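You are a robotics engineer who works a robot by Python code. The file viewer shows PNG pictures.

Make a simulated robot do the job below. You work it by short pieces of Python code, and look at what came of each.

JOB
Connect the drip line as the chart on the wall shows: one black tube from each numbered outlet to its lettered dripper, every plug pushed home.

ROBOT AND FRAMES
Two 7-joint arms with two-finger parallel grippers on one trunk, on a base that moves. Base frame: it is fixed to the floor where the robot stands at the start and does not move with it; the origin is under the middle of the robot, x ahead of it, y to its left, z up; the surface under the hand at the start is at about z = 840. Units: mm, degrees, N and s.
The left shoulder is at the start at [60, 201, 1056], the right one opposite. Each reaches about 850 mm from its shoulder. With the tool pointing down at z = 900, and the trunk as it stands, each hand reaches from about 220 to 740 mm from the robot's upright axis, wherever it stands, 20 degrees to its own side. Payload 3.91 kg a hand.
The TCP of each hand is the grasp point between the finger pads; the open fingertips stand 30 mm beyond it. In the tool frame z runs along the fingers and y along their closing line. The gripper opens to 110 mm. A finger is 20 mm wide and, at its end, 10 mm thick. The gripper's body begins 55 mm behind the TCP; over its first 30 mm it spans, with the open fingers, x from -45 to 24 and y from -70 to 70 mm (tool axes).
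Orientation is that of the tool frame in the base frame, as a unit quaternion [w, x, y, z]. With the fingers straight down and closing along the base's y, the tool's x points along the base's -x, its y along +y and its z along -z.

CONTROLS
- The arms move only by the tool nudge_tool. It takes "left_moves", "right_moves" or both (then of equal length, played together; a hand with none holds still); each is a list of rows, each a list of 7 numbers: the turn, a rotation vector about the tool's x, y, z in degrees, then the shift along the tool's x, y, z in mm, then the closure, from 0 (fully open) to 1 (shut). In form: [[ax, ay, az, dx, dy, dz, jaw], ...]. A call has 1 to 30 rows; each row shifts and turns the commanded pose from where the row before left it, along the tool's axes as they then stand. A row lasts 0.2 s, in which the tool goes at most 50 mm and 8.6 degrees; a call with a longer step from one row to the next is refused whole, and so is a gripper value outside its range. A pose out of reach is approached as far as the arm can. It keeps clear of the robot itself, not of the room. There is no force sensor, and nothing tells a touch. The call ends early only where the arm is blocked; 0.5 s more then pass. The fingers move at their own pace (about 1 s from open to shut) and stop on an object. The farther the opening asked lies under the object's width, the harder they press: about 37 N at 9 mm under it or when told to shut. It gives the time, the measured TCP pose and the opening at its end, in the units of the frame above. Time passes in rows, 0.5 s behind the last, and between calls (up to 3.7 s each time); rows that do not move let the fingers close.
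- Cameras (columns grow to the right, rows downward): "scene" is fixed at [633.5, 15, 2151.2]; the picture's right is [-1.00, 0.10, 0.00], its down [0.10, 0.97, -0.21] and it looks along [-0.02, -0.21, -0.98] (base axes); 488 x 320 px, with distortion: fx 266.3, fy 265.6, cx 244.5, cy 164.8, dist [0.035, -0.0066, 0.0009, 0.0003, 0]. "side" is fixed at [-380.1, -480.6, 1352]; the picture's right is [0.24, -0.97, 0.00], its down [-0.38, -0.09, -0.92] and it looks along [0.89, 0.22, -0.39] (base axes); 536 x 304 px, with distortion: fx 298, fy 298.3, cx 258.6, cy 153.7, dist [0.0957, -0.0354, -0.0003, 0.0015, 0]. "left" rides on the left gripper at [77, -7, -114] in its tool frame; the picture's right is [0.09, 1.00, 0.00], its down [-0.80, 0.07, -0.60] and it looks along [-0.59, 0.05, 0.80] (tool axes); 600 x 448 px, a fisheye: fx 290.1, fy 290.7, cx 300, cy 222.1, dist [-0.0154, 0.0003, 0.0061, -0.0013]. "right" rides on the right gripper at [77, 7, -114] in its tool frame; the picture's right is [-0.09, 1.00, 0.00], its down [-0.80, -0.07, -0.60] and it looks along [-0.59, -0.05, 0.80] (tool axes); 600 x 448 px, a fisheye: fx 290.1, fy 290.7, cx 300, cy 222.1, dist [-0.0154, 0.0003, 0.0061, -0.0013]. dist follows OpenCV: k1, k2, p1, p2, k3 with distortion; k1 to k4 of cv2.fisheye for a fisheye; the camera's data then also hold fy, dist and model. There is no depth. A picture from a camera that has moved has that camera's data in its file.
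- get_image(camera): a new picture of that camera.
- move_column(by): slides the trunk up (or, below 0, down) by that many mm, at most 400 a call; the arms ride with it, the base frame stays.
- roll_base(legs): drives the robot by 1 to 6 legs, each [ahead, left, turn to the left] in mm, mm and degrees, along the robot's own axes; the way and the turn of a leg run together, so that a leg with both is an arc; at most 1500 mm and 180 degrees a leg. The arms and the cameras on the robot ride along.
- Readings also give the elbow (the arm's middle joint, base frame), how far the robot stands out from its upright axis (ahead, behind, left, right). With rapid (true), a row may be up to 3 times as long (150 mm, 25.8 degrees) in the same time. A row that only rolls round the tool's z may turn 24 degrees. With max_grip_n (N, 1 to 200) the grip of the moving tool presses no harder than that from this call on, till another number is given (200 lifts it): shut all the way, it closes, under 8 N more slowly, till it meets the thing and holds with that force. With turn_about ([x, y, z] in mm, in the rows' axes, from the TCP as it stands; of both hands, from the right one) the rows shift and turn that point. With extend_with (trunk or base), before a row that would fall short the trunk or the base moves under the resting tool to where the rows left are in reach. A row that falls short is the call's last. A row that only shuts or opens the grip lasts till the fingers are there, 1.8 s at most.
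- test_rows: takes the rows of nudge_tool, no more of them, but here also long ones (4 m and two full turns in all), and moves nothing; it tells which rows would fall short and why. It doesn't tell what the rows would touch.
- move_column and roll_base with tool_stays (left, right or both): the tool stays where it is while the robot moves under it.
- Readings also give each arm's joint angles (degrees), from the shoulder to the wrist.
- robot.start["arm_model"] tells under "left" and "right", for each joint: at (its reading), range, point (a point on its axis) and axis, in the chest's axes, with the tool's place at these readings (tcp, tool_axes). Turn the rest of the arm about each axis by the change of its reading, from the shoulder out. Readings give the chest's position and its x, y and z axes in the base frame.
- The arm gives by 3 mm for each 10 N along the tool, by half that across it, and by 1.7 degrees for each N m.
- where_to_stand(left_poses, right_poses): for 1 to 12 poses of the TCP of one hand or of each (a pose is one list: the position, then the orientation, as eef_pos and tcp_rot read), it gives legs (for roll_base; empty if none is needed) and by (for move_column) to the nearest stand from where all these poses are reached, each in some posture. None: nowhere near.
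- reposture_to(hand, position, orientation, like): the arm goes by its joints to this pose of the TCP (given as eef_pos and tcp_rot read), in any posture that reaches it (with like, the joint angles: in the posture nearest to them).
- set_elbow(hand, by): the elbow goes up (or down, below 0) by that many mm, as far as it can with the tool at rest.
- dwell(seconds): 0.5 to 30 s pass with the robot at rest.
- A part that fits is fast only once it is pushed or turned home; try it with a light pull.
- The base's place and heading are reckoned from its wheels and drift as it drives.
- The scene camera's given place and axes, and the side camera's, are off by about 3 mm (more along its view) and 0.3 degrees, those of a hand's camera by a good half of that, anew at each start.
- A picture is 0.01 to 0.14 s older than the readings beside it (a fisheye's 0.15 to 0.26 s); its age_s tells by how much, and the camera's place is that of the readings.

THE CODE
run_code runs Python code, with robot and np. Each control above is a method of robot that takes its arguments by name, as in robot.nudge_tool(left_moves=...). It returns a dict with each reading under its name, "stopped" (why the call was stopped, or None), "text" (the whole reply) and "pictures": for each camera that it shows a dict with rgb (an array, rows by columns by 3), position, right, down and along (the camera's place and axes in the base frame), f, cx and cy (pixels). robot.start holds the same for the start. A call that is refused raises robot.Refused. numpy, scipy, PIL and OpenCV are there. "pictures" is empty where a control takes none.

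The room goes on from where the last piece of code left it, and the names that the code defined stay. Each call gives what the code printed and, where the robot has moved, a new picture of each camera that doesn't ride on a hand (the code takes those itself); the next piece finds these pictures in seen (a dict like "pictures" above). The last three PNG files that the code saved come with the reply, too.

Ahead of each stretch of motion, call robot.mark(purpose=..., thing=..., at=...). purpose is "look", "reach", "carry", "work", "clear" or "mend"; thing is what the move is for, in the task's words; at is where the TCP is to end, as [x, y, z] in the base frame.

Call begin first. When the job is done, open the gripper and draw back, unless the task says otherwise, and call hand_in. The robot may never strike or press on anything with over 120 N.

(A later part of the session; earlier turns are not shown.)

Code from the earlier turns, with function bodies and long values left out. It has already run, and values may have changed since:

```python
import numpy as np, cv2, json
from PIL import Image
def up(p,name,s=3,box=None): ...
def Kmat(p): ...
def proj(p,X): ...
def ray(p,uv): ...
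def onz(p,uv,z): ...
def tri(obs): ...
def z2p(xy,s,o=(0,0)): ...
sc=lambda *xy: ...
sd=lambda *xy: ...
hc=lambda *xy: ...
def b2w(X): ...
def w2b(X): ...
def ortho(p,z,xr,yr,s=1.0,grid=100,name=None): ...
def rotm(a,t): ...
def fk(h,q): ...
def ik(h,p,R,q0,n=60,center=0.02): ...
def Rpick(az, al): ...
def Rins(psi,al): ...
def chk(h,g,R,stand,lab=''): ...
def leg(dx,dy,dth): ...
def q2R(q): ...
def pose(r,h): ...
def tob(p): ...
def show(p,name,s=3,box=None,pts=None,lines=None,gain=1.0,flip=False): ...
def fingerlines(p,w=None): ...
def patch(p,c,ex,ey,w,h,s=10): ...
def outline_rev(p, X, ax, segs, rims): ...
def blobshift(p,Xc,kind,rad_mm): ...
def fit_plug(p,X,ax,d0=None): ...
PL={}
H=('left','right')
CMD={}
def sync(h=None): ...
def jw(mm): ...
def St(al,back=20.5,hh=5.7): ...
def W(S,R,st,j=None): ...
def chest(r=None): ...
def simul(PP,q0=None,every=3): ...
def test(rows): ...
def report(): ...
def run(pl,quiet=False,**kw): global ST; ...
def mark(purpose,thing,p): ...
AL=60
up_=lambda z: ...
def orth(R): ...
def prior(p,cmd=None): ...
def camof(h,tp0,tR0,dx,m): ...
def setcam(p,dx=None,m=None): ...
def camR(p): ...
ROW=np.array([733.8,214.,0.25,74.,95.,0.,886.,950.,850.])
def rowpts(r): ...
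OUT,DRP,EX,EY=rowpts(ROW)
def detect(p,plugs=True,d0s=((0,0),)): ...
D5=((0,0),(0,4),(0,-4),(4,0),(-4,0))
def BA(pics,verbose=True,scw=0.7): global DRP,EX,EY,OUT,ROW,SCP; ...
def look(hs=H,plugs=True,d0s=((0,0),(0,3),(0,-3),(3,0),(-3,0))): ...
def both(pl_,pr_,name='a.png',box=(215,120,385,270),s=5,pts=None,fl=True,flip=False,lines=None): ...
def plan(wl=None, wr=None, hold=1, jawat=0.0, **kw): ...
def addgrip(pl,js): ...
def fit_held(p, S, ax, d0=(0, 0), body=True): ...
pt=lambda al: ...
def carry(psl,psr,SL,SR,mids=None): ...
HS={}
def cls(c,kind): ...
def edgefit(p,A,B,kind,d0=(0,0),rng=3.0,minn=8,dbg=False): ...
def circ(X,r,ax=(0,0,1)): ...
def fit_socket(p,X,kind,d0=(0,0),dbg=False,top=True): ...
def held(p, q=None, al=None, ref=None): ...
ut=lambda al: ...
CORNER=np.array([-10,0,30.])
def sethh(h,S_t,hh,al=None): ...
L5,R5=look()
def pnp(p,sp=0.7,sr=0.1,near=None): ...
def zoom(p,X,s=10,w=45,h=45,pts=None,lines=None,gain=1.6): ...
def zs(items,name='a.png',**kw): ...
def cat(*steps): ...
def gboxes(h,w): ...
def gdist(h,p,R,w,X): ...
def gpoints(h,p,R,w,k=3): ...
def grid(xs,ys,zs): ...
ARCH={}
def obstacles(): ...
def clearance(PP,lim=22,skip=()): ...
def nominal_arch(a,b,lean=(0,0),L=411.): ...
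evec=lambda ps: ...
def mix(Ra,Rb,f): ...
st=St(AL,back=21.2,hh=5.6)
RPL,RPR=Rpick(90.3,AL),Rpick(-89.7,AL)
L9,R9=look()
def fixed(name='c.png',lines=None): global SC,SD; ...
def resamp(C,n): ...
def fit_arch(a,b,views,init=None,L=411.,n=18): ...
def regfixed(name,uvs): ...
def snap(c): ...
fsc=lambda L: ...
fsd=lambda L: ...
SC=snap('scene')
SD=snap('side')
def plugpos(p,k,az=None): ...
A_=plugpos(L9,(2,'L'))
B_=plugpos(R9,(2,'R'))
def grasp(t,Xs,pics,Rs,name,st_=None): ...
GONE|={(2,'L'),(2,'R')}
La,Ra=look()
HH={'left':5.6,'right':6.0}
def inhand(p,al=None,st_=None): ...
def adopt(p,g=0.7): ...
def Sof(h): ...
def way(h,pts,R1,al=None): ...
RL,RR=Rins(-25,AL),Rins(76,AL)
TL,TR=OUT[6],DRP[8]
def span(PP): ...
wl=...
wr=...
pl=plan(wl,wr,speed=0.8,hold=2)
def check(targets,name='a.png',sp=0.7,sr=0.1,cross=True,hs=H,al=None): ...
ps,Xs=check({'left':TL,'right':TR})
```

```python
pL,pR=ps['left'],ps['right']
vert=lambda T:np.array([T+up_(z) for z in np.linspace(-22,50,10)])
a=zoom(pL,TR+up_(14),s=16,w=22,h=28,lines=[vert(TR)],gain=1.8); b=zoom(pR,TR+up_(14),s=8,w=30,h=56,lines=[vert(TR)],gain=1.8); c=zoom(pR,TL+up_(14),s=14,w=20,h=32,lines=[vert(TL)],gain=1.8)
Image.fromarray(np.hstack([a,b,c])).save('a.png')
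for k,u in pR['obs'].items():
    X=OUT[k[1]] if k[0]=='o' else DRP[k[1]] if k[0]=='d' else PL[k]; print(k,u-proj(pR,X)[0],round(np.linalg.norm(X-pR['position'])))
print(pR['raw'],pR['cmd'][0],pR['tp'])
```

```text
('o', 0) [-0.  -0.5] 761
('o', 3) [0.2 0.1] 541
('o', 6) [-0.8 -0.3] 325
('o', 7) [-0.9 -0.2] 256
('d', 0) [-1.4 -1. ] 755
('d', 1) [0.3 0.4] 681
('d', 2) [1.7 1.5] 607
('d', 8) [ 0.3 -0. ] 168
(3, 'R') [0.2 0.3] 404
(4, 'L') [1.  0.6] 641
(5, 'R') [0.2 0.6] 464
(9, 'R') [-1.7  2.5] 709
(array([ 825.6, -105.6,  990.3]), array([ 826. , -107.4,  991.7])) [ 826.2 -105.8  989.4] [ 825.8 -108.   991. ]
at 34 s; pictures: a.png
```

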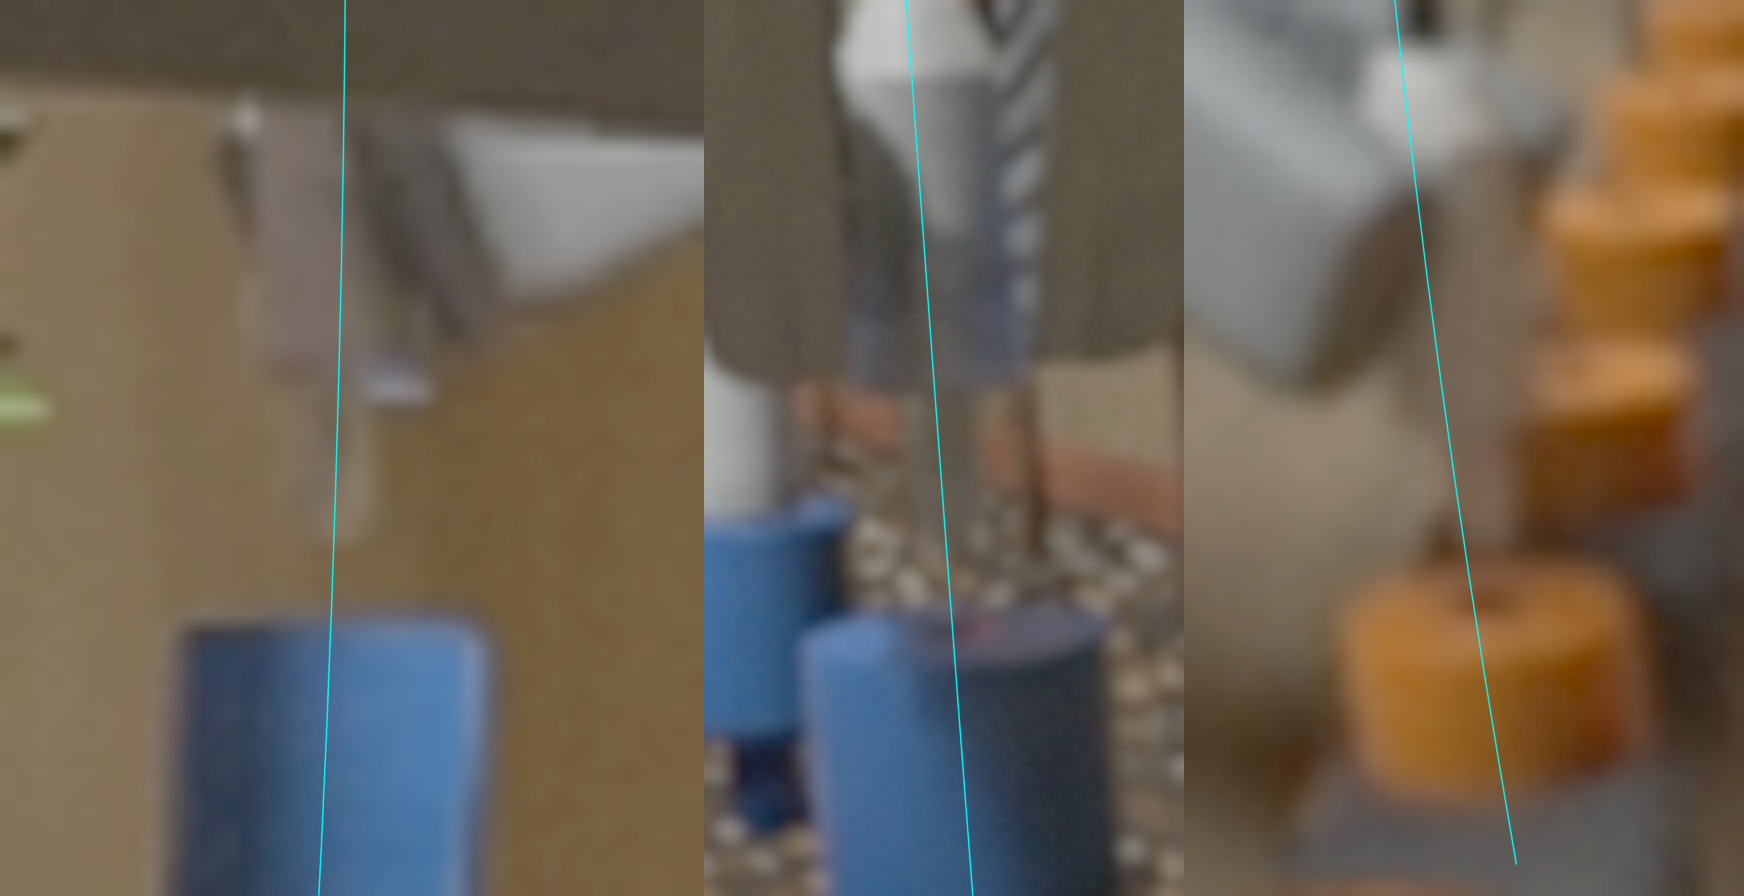

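```python
def tipbox(p,w=10.6):
    L=[]
    for s in(-1,1):
        for y in (w/2,w/2+10): L.append(np.array([[10,s*y,8],[10,s*y,30],[-10,s*y,30],[-10,s*y,8]])@p['tR'].T+p['tp'])
    return L
def plugline(p,S): 
    ax=p['tR']@pt(AL); return np.array([S+ax*s for s in(-28,11)])
a=zoom(pL,TR+up_(24),s=16,w=30,h=28,lines=tipbox(pR)+[plugline(pR,Xs['right'])],gain=1.8); b=zoom(pL,TR+up_(24),s=16,w=30,h=28,gain=1.8)
Image.fromarray(np.hstack([a,b])).save('a.png')
a=zoom(L5,OUT[8]+up_(24),s=12,w=35,h=38,lines=tipbox(R5)+[plugline(R5,R5['tp']+R5['tR']@np.array([9.6,-0.4,34.9]))],gain=1.3)
b=zoom(pR,TL+up_(24),s=12,w=35,h=38,lines=tipbox(pL)+[plugline(pL,Xs['left'])],gain=1.3)
Image.fromarray(np.hstack([a,b])).save('b.png')
```

```text
at 34 s; pictures: a.png, b.png
```

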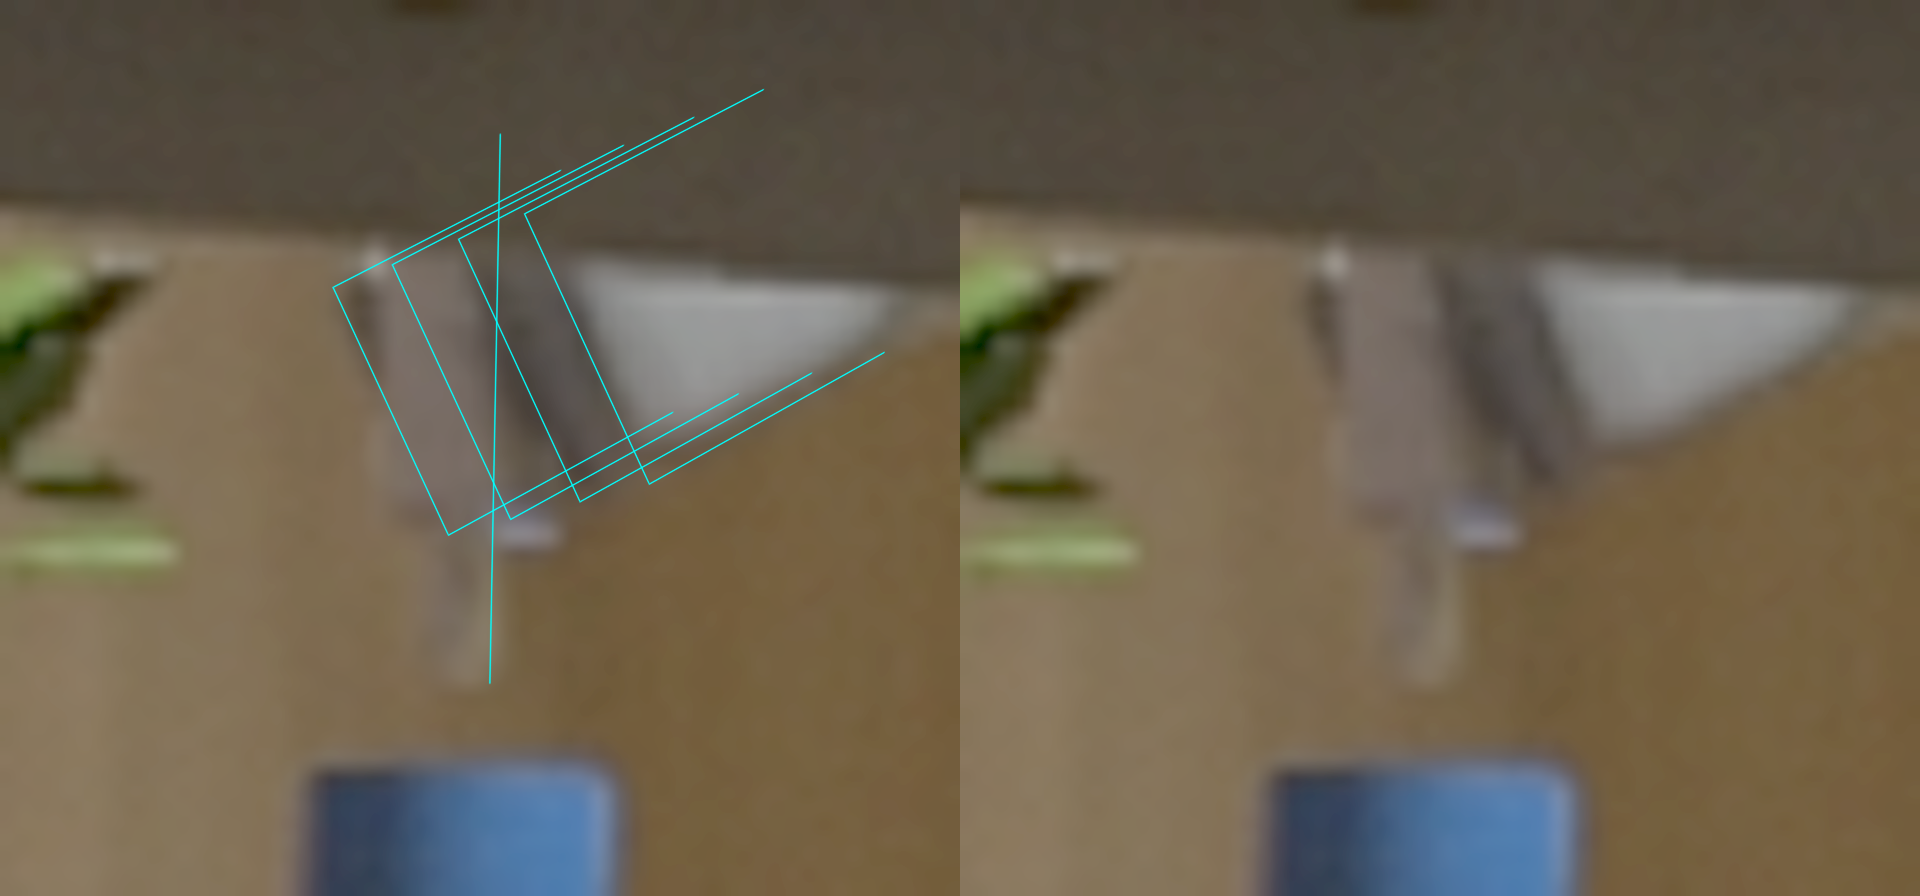

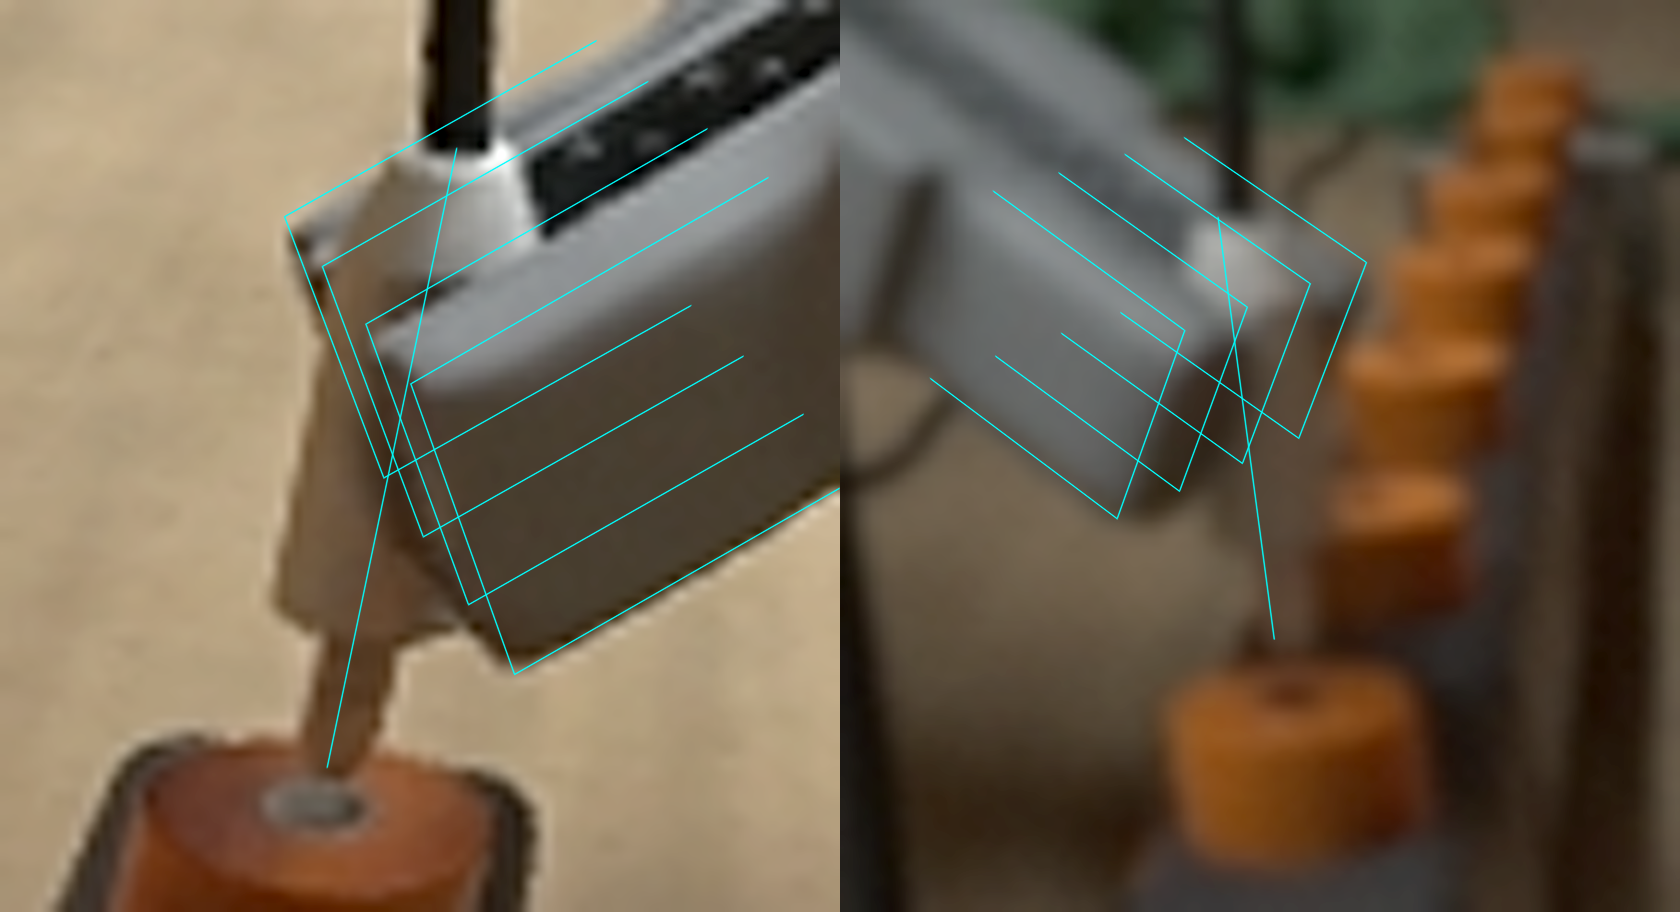

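```python
def insert(off,name,press=7.0,pull=1.8,gain=0.85):
    # off: measured shoulder - socket for each hand
    a={};b={}
    for h,o in off.items():
        p,R,j=CMD[h]; p0=p-np.array([o[0]*gain,o[1]*gain,o[2]])
        a[h]=[(p0+up_(min(12.5,o[2]-1)),R,None),(p0-up_(press),R,None)]; b[h]=[(p0+up_(pull),R,None)]; HOME[h]=p0
    mark('work',name,HOME[list(off)[0]])
    run(cat((a.get('left'),a.get('right'),dict(speed=0.11,hold=2)),(b.get('left'),b.get('right'),dict(speed=0.12,hold=1))))
HOME={}
def detect(p,plugs=True,d0s=((0,0),),far=430):
    ob={}; S_=np.vstack([OUT,DRP]); U=proj(p,S_); D=np.linalg.norm(S_-p['position'],axis=1)
    for n in range(18):
        nm,i,kind=('o',n,'o') if n<9 else ('d',n-9,'b')
        if (S_[n]-p['position'])@p['along']<20 or D[n]>far: continue
        same=[m for m in range(18) if m//9==n//9 and m!=n]
        if any(np.linalg.norm(U[m]-U[n])<290*(13/D[n]+13/D[m]) for m in same if D[m]<D[n]): continue
        for d0 in d0s:
            r=fit_socket(p,S_[n],kind,d0)
            if r: ob[(nm,i)]=r['uv']; break
    if plugs:
        for k,X in PL.items():
            if k in GONE or (X-p['position'])@p['along']<20 or np.linalg.norm(X-p['position'])>far: continue
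            r=fit_plug(p,X,EY*(1 if k[1]=='L' else -1))
            if r and np.linalg.norm(r['d'])<9: ob[k]=r['uv']
    p['obs']=ob; return ob
def seated(targets,name='a.png',hs=H):
    ps=dict(zip(hs,look(hs))); items=[]
    for p in ps.values(): pnp(p,1.0,0.2)
    for h,T in targets.items():
        p=ps[h]; X=p['tp']+p['tR']@HS[h]; print(h,'shoulder (if not slipped) - socket',X-T); items.append((p,T,[T+up_(28.5)]))
    ims=[zoom(p,T+up_(8),s=9,w=36,h=52,pts=pts) for p,T,pts in items]
    if len(ps)==2:
        for h,T in targets.items():
            q=ps['right' if h=='left' else 'left']; u=proj(q,T)[0]
            if (T-q['position'])@q['along']>30 and 20<u[0]<580 and 10<u[1]<270: ims.append(zoom(q,T+up_(8),s=9,w=22,h=52,pts=[T+up_(28.5)]))
    Image.fromarray(np.hstack(ims)).save(name); return ps
HS['right']=sethh('right',HS['right'],4.0)
insert({'left':np.array([0,1.2,16.]),'right':np.array([-0.3,0,18.])},'push plugs home in outlet 7 and dripper J, then a light pull')
ps=seated({'left':TL,'right':TR})
```

```text
left tcp [715.2  76.4 911.2] meas-cmd [ 2.3  0.2 -2. ] rot [ 0.4  0.1 -0.3] open 10.7 q [-51.6, 64.6, -42.8, 105.5, -17.9, -34.9, 31.7]
right tcp [ 826.5 -106.2  972.6] meas-cmd [ 0.1 -0.4 -0.6] rot [ 0.3 -0.   0.2] open 10.5 q [29.9, 72.3, 56.2, 36.4, -12.4, 75.0, -86.0]
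chest [ 131.4  100.7 1057.1] t 37.1
left 36 [('o', 4), ('o', 5), ('o', 8), ('d', 3), ('d', 4), ('d', 5), ('d', 8)]
right 37 [('o', 7), ('o', 8)]
 pnp left [-1.78  0.02  0.1  -0.13  0.02  0.04] n 7 rms 0.10 max 0.2 est-cmd [ 0.25  1.13 -1.36]
 pnp right [-1.55 -0.85 -0.57 -0.    0.03  0.07] n 2 rms 0.06 max 0.1 est-cmd [-1.6  -1.04 -0.54]
left shoulder (if not slipped) - socket [0.2 0.1 0.4]
right shoulder (if not slipped) - socket [-0.9  1.  -0.8]
at 37 s; pictures: scene, side
```

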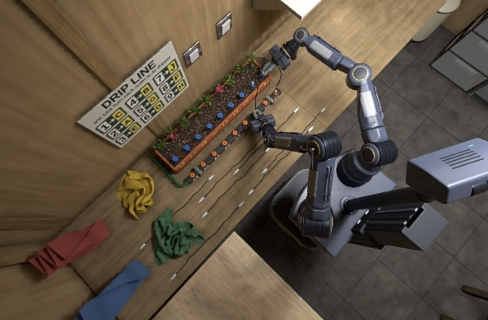

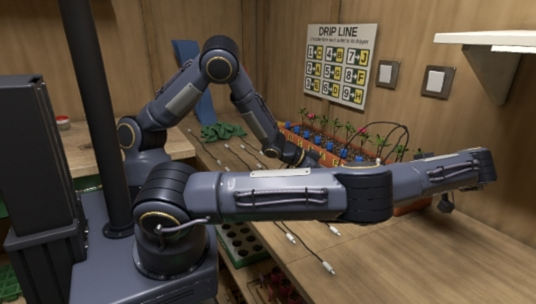

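View /workdir/runs/start0/a.png

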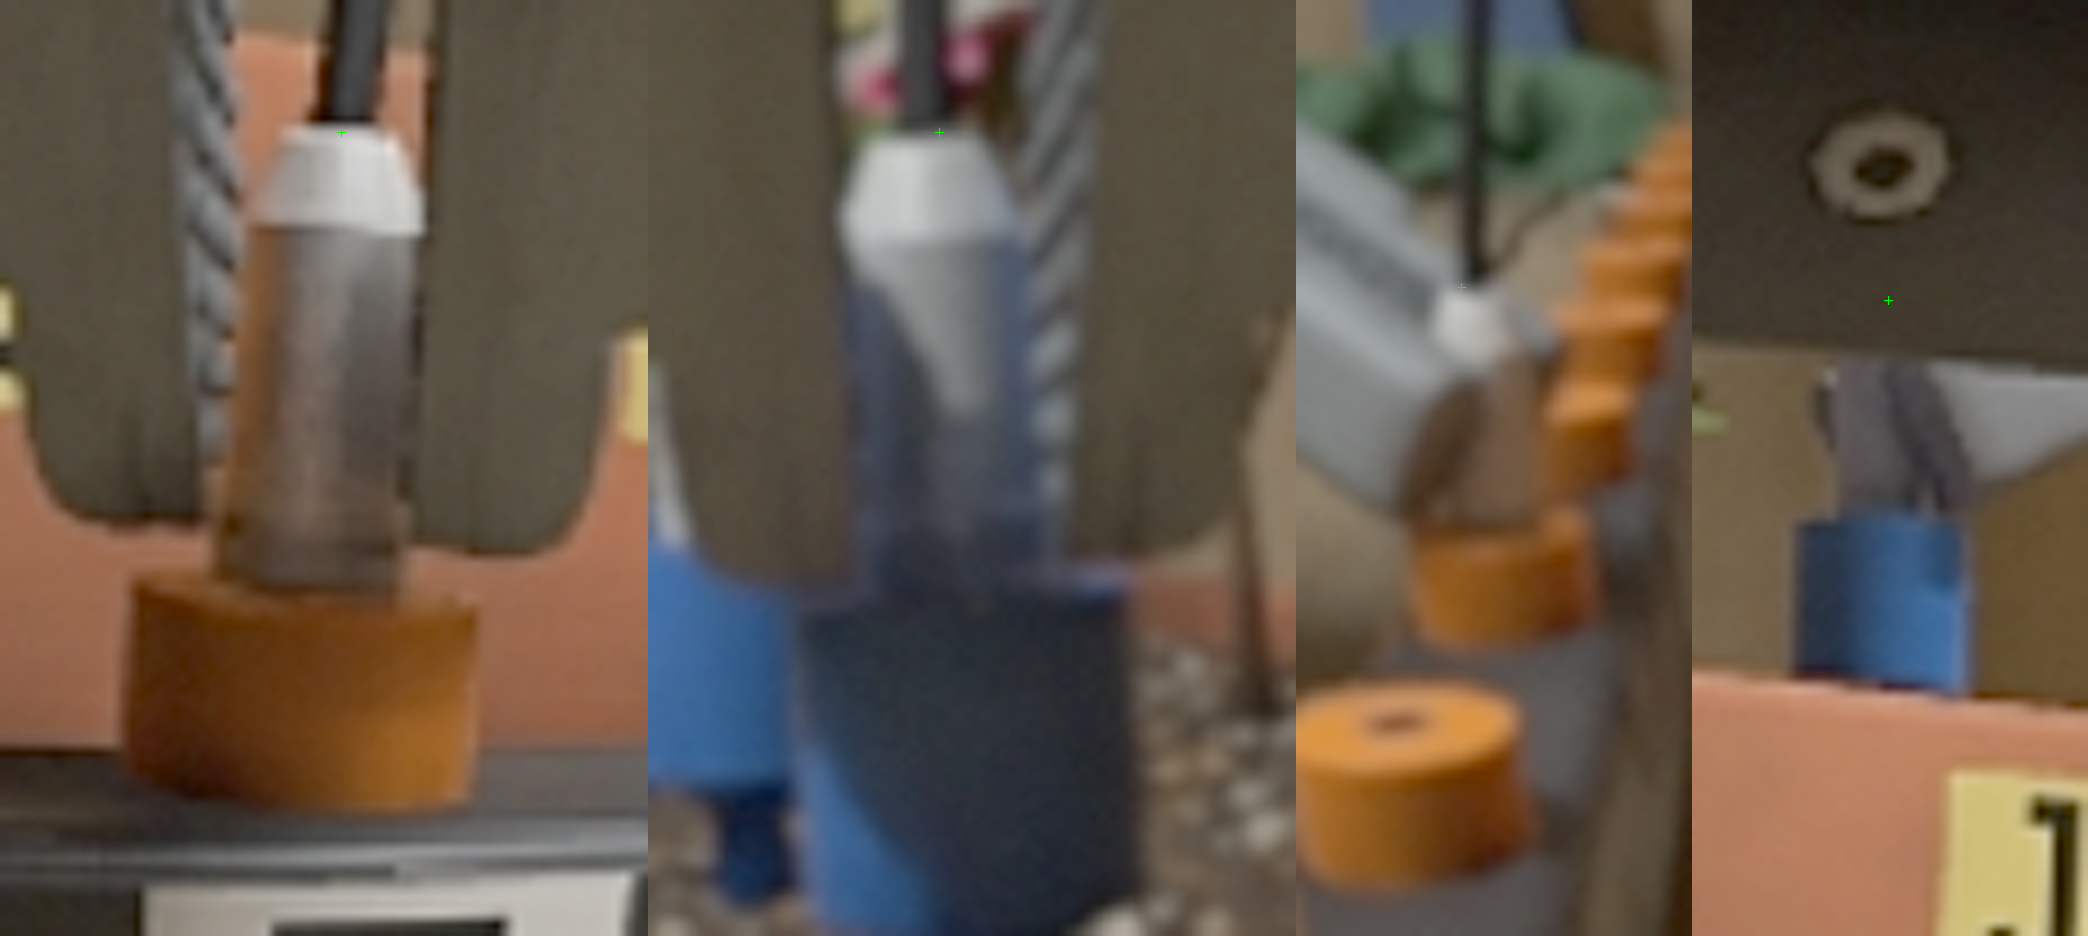

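```python
ARCH['7J']=nominal_arch(OUT[6],DRP[8],(0,0))
def release(hs,name,w=21):
    a={h:[(HOME[h]+up_(0.4),CMD[h][1],None)] for h in hs}
    mark('clear',name,HOME[hs[0]])
    run(cat((a.get('left'),a.get('right'),dict(minrows=1,hold=0),{h:jw(w) for h in hs})),quiet=True)
def backoff(h,d=42,z=14):
    R=CMD[h][1]; e=R[:,2].copy(); e[2]=0; e/=np.linalg.norm(e); return (CMD[h][0]-d*e+up_(z),R,None)
stR=St(AL,back=22.2,hh=6.0); stL=St(AL,back=21.2,hh=5.6)
release(H,'plugs in outlet 7 and dripper J',19)
wl=[backoff('left'),W([640,200,950],mix(RL,RPL,0.5),stL),W(PL[(4,'L')]+up_(40),RPL,stL)]
wr=[backoff('right',50,16),W([690,-205,985],mix(RR,RPR,0.5),stR),W(PL[(4,'R')]+up_(40),RPR,stR)]
pl=plan(wl,wr,speed=0.9,hold=2); print(len(pl[0]['left'])); clearance(pl[1]); simul(pl[1],every=4); print(test(pl[0]))
```

```text
20
  near: left manifold row 0 / 20 21 tip [720.  85. 872.] 
  near: left sockets row 0 / 20 13 tip [727.  73. 884.] 
  near: left arch7J row 0 / 20 12 tip [736.  66. 912.] [12, 32, 48, 61, 75, 90, 106, 122, 138, 154, 164, 169, 175, 180, 177, 173, 166, 161, 161, 161]
  near: right sockets row 0 / 20 14 tip [836. -92. 948.] 
  near: right arch9H row 0 / 20 13 body [ 771. -121. 1044.] [13, 39, 41, 41, 45, 53, 61, 66, 67, 60, 44, 35, 35, 40, 48, 57, 65, 70, 70, 70]
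  near: right arch7J row 0 / 20 15 tip [832. -82. 976.] [15, 38, 55, 67, 81, 97, 114, 125, 129, 125, 113, 106, 101, 101, 93, 88, 81, 79, 79, 79]
  hand-hand min 65 at row 17
left 3 [-48.  47. -38. 114. -35. -22.  26.] e0 wrist [ 525.  193. 1076.]
left 7 [ -7.  31.  14. 107. -50.  28.   3.] e0 wrist [ 553.  213. 1155.]
left 11 [ -5.  33.  15. 100. -46.  53. -23.] e0 wrist [ 583.  221. 1166.]
left 15 [ -7.  40.   7.  99. -54.  65. -37.] e0 wrist [ 599.  227. 1114.]
left 19 [-10.  42.   2. 100. -57.  67. -40.] e0 wrist [ 600.  228. 1090.]
right 3 [ 34.  61.  49.  45. -14.  78. -86.] e0 wrist [ 746. -317. 1135.]
right 7 [ 33.  44.  39.  63. -22.  75. -82.] e0 wrist [ 694. -276. 1202.]
right 11 [ 20.  34.  27.  83. -37.  68. -68.] e0 wrist [ 652. -169. 1195.]
right 15 [ -2.  41.  14.  96. -55.  70. -43.] e0 wrist [ 614.  -26. 1121.]
right 19 [-11.  45.   8.  98. -57.  71. -36.] e0 wrist [ 601.   19. 1089.]
every row is in reach
at 38 s; pictures: scene, side
```

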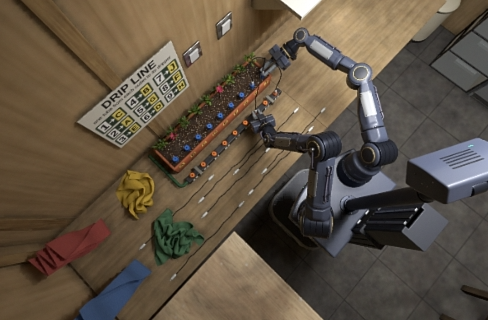

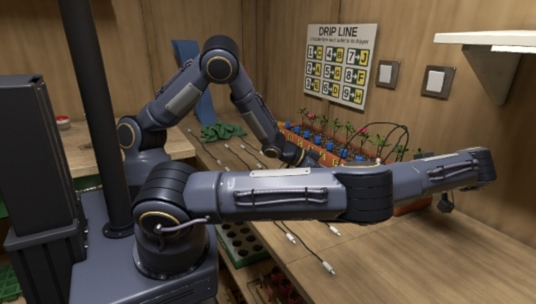

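```python
import itertools
CNT=itertools.count()
nm=lambda s='p':'%s%03d.png'%(s,next(CNT))
mark('reach','black tube for outlet 5 to dripper G',wl[-1][0])
run(pl)
La,Ra=look()
for p in (La,Ra): pnp(p)
A_=plugpos(La,(4,'L')); B_=plugpos(Ra,(4,'R'))
both(La,Ra,name=nm(),pts=[A_,B_],box=(205,110,395,270))
fixed(nm(),lines=list(ARCH.values()))
```

```text
left tcp [599.7 333.  908.7] meas-cmd [ 0.6  2.  -3.4] rot [-0.1 -0.4  0.5] open 18.9 q [-2.9, 42.3, 11.3, 100.5, -61.7, 70.4, -37.2]
right tcp [602.1 -86.1 912.1] meas-cmd [ 1.  -2.3  0.4] rot [ 0.3 -0.3 -0.1] open 18.4 q [1.9, 47.2, 25.7, 98.5, -66.5, 79.9, -31.2]
chest [ 131.4  101.9 1056. ] t 43.2
left 38 [('o', 1), ('o', 2), (7, 'L'), (8, 'R')]
right 39 [('o', 8), ('d', 6), (4, 'R'), (6, 'R'), (7, 'R')]
 pnp left [-0.62 -0.08  0.32  0.02  0.03 -0.  ] n 4 rms 0.09 max 0.2 est-cmd [-0.13  1.55 -1.98]
 pnp right [-1.94  0.98 -0.14 -0.02  0.13  0.06] n 5 rms 0.16 max 0.3 est-cmd [-0.92 -0.12  1.61]
(4, 'L') [598.8 359.1 846.7] was [599.  358.6 846.7] 17 0.16
(4, 'R') [ 601.3 -112.9  846.7] was [ 601.3 -112.4  846.7] 17 0.06
at 43 s; pictures: scene, side, p000.png, p001.png
```

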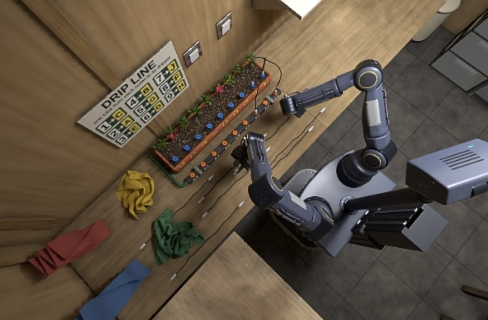

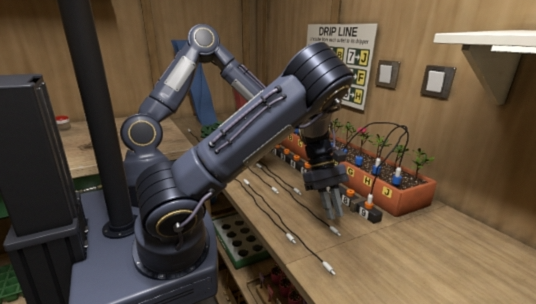

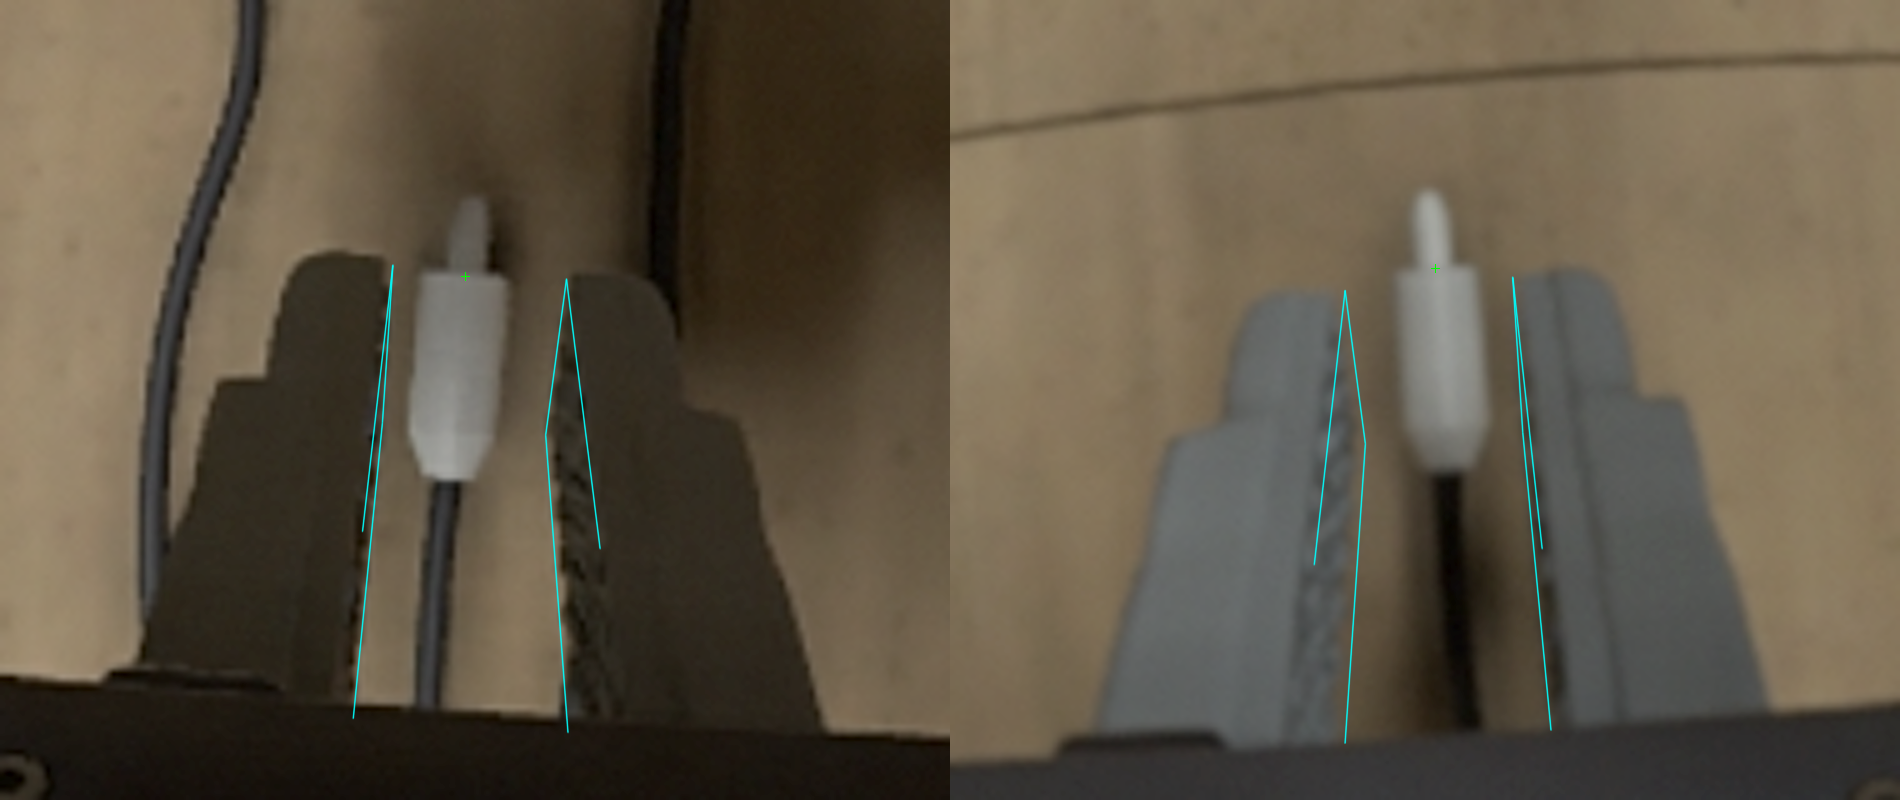

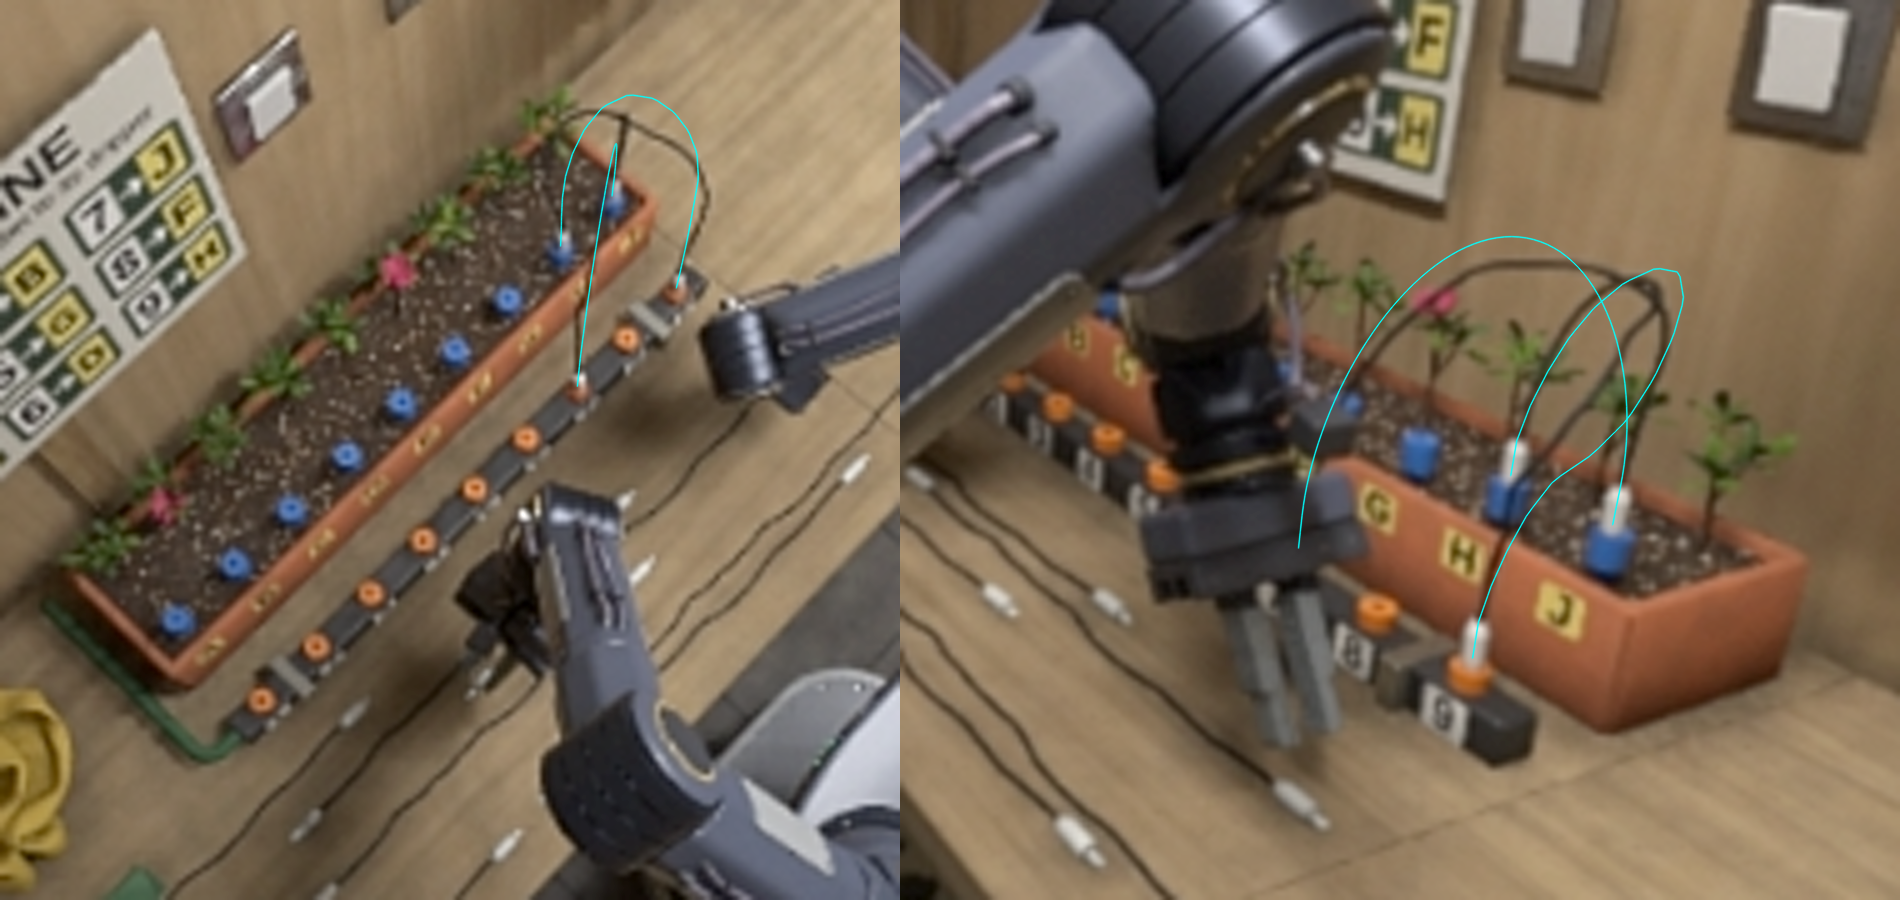

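```python
ARCH['9H']=fit_arch(OUT[8],DRP[7],[(SC,fsc([(553,190),(553,145),(575,115),(600,110),(640,125),(680,153),(708,190),(700,225),(685,260)])),(SD,fsd([(1530,385),(1560,335),(1595,297),(1630,285),(1655,305),(1620,350),(1595,400),(1545,460),(1500,540)]))],ARCH['9H'])
ARCH['7J']=fit_arch(OUT[6],DRP[8],[(SC,fsc([(578,340),(583,300),(598,250),(617,170),(624,120)])),(SD,fsd([(1360,380),(1400,330),(1465,275),(1540,262),(1610,268),(1655,290),(1665,340),(1645,410),(1625,465)]))],ARCH['7J'])
print(ARCH['7J'][::6])
def adopt(p,g=0.85):
    h=p['cam']; CMD[h][0]=CMD[h][0]+g*(p['tp']-CMD[h][0]); CMD[h][1]=mix(CMD[h][1],p['tR'],g)
STH={'left':stL,'right':St(AL,back=21.8,hh=6.0)}
def grasp(Xs,pics,Rs,name,sts=None):
    sts=sts or STH
    for p in pics: adopt(p)
    w={h:[W(Xs[h]+up_(12),Rs[h],sts[h]),W(Xs[h],Rs[h],sts[h])] if h in Xs else None for h in H}
    mark('reach',name,[v for v in w.values() if v][0][-1][0])
    run(addgrip(plan(w['left'],w['right'],speed=0.35,hold=1),{h:1 for h in Xs}))
def inhand(p,al=None,st_=None):
    al=al or AL; h=p['cam']; s=STH[h] if st_ is None else st_; best=None
    for d0 in D5:
        r=fit_held(p,p['tp']+p['tR']@s,p['tR']@pt(al),d0)
        if r and r['rms']<0.4 and abs(r['grow'])<0.8 and (best is None or r['n']>best['n']): best=r
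    if best is None: print(h,'no fit'); HS[h]=s.copy(); return
    X=onz(p,best['uv'],ROW[8])[0]; S_t=(X-p['tp'])@p['tR']; h0=ut(al)@(S_t-CORNER)
    HS[h]=sethh(h,S_t,min(6.0,0.7*h0+0.3*5.5),al); print(h,'in hand',HS[h],'hh seen %.1f'%h0,'back %.1f'%(pt(al)@(HS[h]-CORNER)),best['n'])
def gripped(hs=H,al=None):
    ps=look(hs)
    for p in ps: pnp(p); inhand(p,al)
    ims=[zoom(p,p['tp']+p['tR']@(HS[p['cam']]-8*pt(al or AL)),s=6,w=55,h=50,pts=[p['tp']+p['tR']@HS[p['cam']]]) for p in ps]
    Image.fromarray(np.hstack(ims)).save(nm()); return ps
grasp({'left':A_,'right':B_},[La,Ra],{'left':RPL,'right':RPR},'plugs of the black tube for outlet 5 to dripper G')
GONE|={(4,'L'),(4,'R')}
La,Ra=gripped()
```

```text
[[ 735.9   66.5  888.3]
 [ 739.1   64.2  936. ]
 [ 745.6   58.2  971. ]
 [ 752.    49.2 1005.2]
 [ 758.7   34.6 1037.5]
 [ 767.9   16.8 1067.3]
 [ 784.1   -4.9 1090.4]
 [ 804.3  -32.4 1101.4]
 [ 823.7  -62.1 1099.6]
 [ 834.4  -84.9 1077. ]
 [ 834.   -88.6 1041.8]
 [ 832.   -84.3 1006. ]
 [ 832.3  -81.6  964.2]]
left tcp [600.7 330.8 871.1] meas-cmd [ 1.7 -0.8 -1. ] rot [ 0.2  0.1 -0.1] open 10.6 q [-2.8, 47.3, 9.5, 100.6, -64.5, 67.0, -33.8]
right tcp [603.3 -84.8 870.1] meas-cmd [ 2.1 -0.1 -1.6] rot [-0.2  0.  -0. ] open 10.8 q [2.8, 52.7, 24.2, 98.2, -70.4, 77.3, -27.7]
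chest [ 131.5  101.9 1056. ] t 45.1
left 42 [('o', 1), ('o', 2), (7, 'L')]
right 43 [('o', 8), (7, 'R')]
 pnp left [-1.17 -0.88 -0.14 -0.    0.01  0.02] n 3 rms 0.06 max 0.1 est-cmd [-0.14 -1.11 -0.04]
left in hand [11.9 -0.2 36.3] hh seen 5.6 back 22.1 17
 pnp right [-1.27  0.21 -0.41 -0.01  0.03  0.06] n 2 rms 0.05 max 0.1 est-cmd [-0.12  0.   -0.74]
right in hand [11.9 -0.1 35.7] hh seen 6.7 back 21.8 17
at 45 s; pictures: scene, side, p002.png
```

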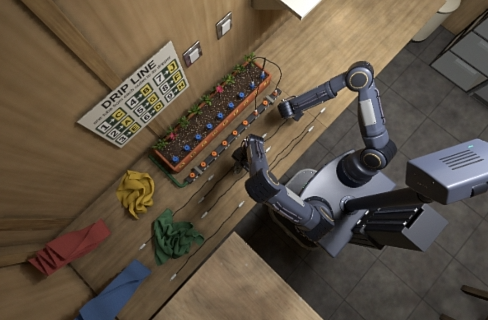

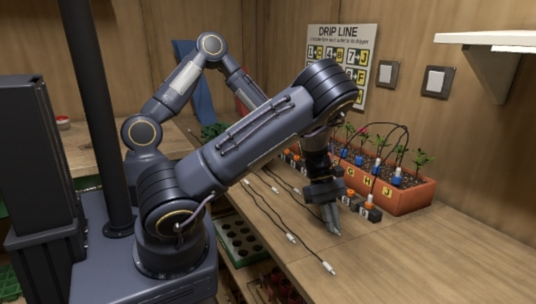

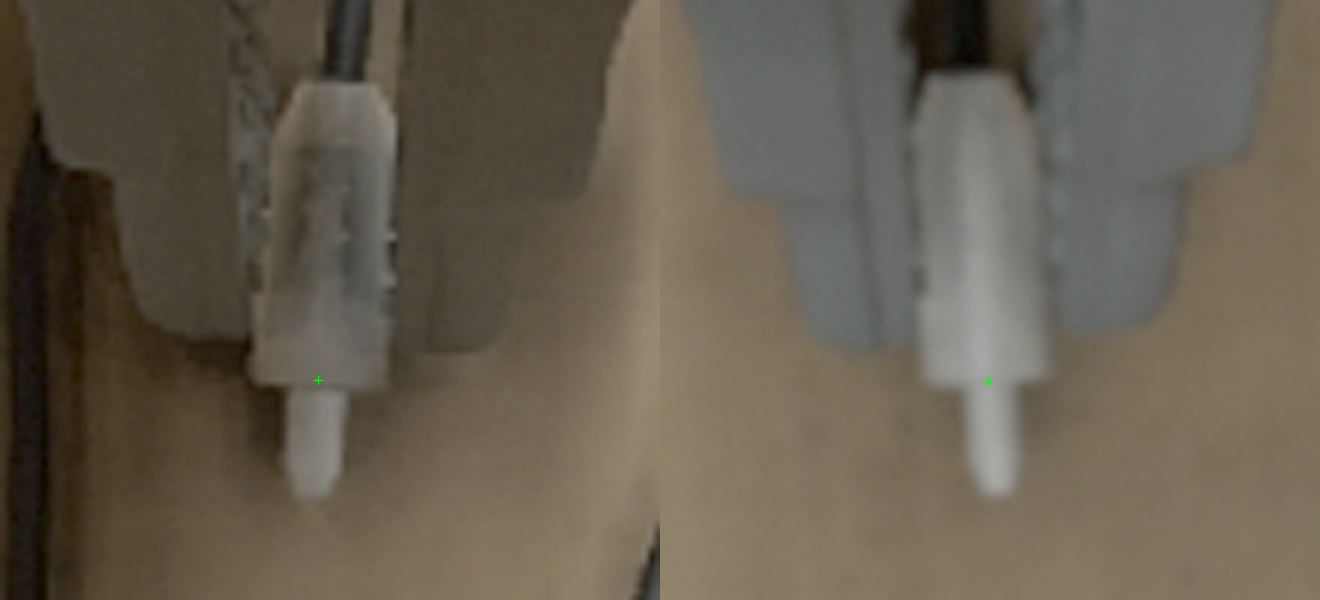

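```python
adopt(La,0.5); adopt(Ra,0.5)
RL,RR=Rins(-70,AL),Rins(3,AL); TL,TR=DRP[6],OUT[4]
wl=way('left',[(Sof('left')+[5,-22,55],0.04),([720,230,1010],0.55),([815,125,1020],0.97),(TL+[-4,12,36],1),(TL+up_(16),1)],RL)
wr=way('right',[(Sof('right')+[-3,8,55],0.04),([595,-50,965],0.55),([620,50,965],0.95),([650,130,945],1),([660,150,935],1)],RR)
pl=plan(wl,wr,speed=0.8,hold=2); print(len(pl[0]['left'])); clearance(pl[1]); simul(pl[1],every=4); print(test(pl[0])); span(pl[1])
```

```text
26
  near: left sockets row 23 / 26 21 tip [840.  74. 948.] 
  near: left plants row 23 / 26 9 body [ 885.  150. 1030.] 
  hand-hand min 59 at row 1
left 3 [ -4.  39.  13.  94. -50.  70. -45.] e0 wrist [ 619.  230. 1143.]
left 7 [  0.  37.  18.  82. -35.  68. -55.] e0 wrist [ 656.  261. 1203.]
left 11 [  5.  40.  23.  70. -21.  67. -61.] e0 wrist [ 688.  292. 1239.]
left 15 [  9.  46.  29.  64.  -8.  59. -66.] e0 wrist [ 718.  310. 1213.]
left 19 [ 13.  56.  37.  58.   2.  50. -72.] e0 wrist [ 747.  310. 1162.]
left 23 [ 10.  66.  38.  55.   3.  42. -75.] e0 wrist [ 762.  258. 1095.]
left 25 [ 10.  66.  37.  55.   3.  42. -75.] e0 wrist [ 762.  258. 1095.]
right 3 [  0.  40.  24. 101. -60.  72. -25.] e0 wrist [ 583.    3. 1130.]
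right 7 [  1.  28.  22. 109. -55.  55. -10.] e0 wrist [ 545.  -25. 1167.]
right 11 [ -2.  18.  18. 118. -57.  38.  12.] e0 wrist [ 497.  -42. 1183.]
right 15 [-15.  19.   8. 126. -92.  28.  70.] e0 wrist [ 458.  -16. 1154.]
right 19 [ -18.   30.   15.  130. -125.   48.  125.] e0 wrist [ 428.   35. 1109.]
right 23 [ -25.   50.   18.  113. -124.   61.  131.] e0 wrist [ 458.  140. 1066.]
right 25 [ -25.   50.   18.  113. -124.   61.  131.] e0 wrist [ 458.  140. 1066.]
every row is in reach
span [408 393 377 363 349 336 324 312 302 293 284 277 265 251 239 229 221 216 213 212 196 188 189 193 193 193]
at 45 s; pictures: scene, side
```

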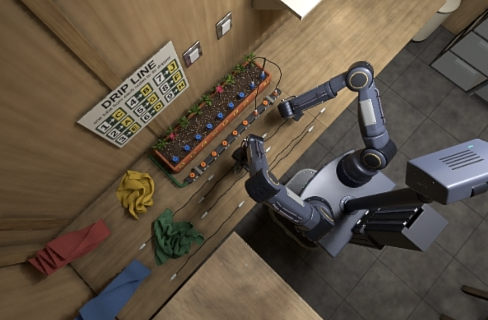

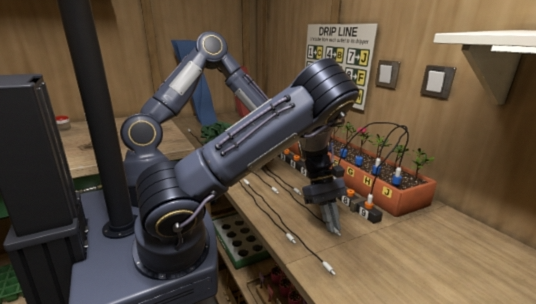

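```python
RL,RR=Rins(-60,AL),Rins(10,AL)
wl=way('left',[(Sof('left')+[5,-22,55],0.04),([720,230,1010],0.55),([812,122,1020],0.97),(TL+[-4,10,36],1),(TL+up_(16),1)],RL)
wr=way('right',[(Sof('right')+[-3,8,55],0.04),([600,-50,965],0.55),([630,40,965],0.95),([652,110,945],1),([660,125,935],1)],RR)
pl=plan(wl,wr,speed=0.8,hold=2); clearance(pl[1]); print(test(pl[0]))
mark('carry','black tube to dripper G',wl[-1][0])
run(pl)
def check(targets,sp=0.7,sr=0.1,cross=True,hs=H,al=None,wide=True):
    ps=dict(zip(hs,look(hs))); ims=[]; out={}
    for p in ps.values(): pnp(p,sp,sr)
    vert=lambda T:np.array([T+up_(z) for z in np.linspace(0,4,3)])
    for h,T in targets.items():
        p=ps[h]; X=held(p,None,al); out[h]=X-T; print(h,'shoulder - socket',X-T); ims.append(zoom(p,T+up_(8),s=9,w=28,h=48,pts=[X-up_(11)],lines=[circ(T,11),vert(T)]))
    if cross and len(ps)==2:
        for h,T in targets.items():
            q=ps['right' if h=='left' else 'left']; u=proj(q,T)[0]
            if (T-q['position'])@q['along']>30 and 20<u[0]<580 and 10<u[1]<270: ims.append(zoom(q,T+up_(8),s=12,w=20,h=36,pts=[out[h]+T-up_(11)],lines=[circ(T,11),vert(T)]))
    Image.fromarray(np.hstack(ims)).save(nm())
    if wide: Image.fromarray(np.hstack([show(ps[h],None,1.5,None,None,None,1.3,True) for h in hs])).save(nm())
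    return ps,out
ps,off=check({'left':TL})
fixed(nm())
```

```text
near: left sockets row 22 / 25 21 tip [821.  67. 948.] 
  hand-hand min 59 at row 1
every row is in reach
left tcp [820.8  88.9 990.7] meas-cmd [ 1.8 -0.2 -1.4] rot [-0.2 -0.1 -0.3] open 10.5 q [13.7, 64.4, 44.0, 66.1, -11.7, 27.4, -58.7]
right tcp [637.2 121.1 960.3] meas-cmd [ 1.8  0.3 -2.8] rot [-0.1 -0.2  0. ] open 10.8 q [-6.8, 50.1, 32.7, 119.4, -135.7, 61.9, 123.7]
chest [ 131.6  102.2 1056. ] t 50.2
left 44 [('d', 5), ('d', 6)]
right 45 [('o', 1), ('o', 2), ('o', 3), ('o', 4), ('o', 5), ('o', 6), ('o', 7), ('o', 8), ('d', 2), ('d', 6), ('d', 7), ('d', 8), (9, 'R')]
 pnp left [ 0.36  0.48  0.58 -0.03 -0.01  0.  ] n 2 rms 0.07 max 0.1 est-cmd [1.62 0.24 0.07]
 pnp right [-2.02 -0.1   0.41 -0.05  0.06  0.16] n 13 rms 0.22 max 0.4 est-cmd [-0.53  1.14 -1.08]
  held left by left [ 0.5 -0.9] 16 -0.51 0.29
   left in tool [12.4  0.  36.5] was [11.9 -0.2 36.3]
left shoulder - socket [ 1.7  0.3 15.6]
at 50 s; pictures: scene, side, p003.png, p004.png, p005.png
```

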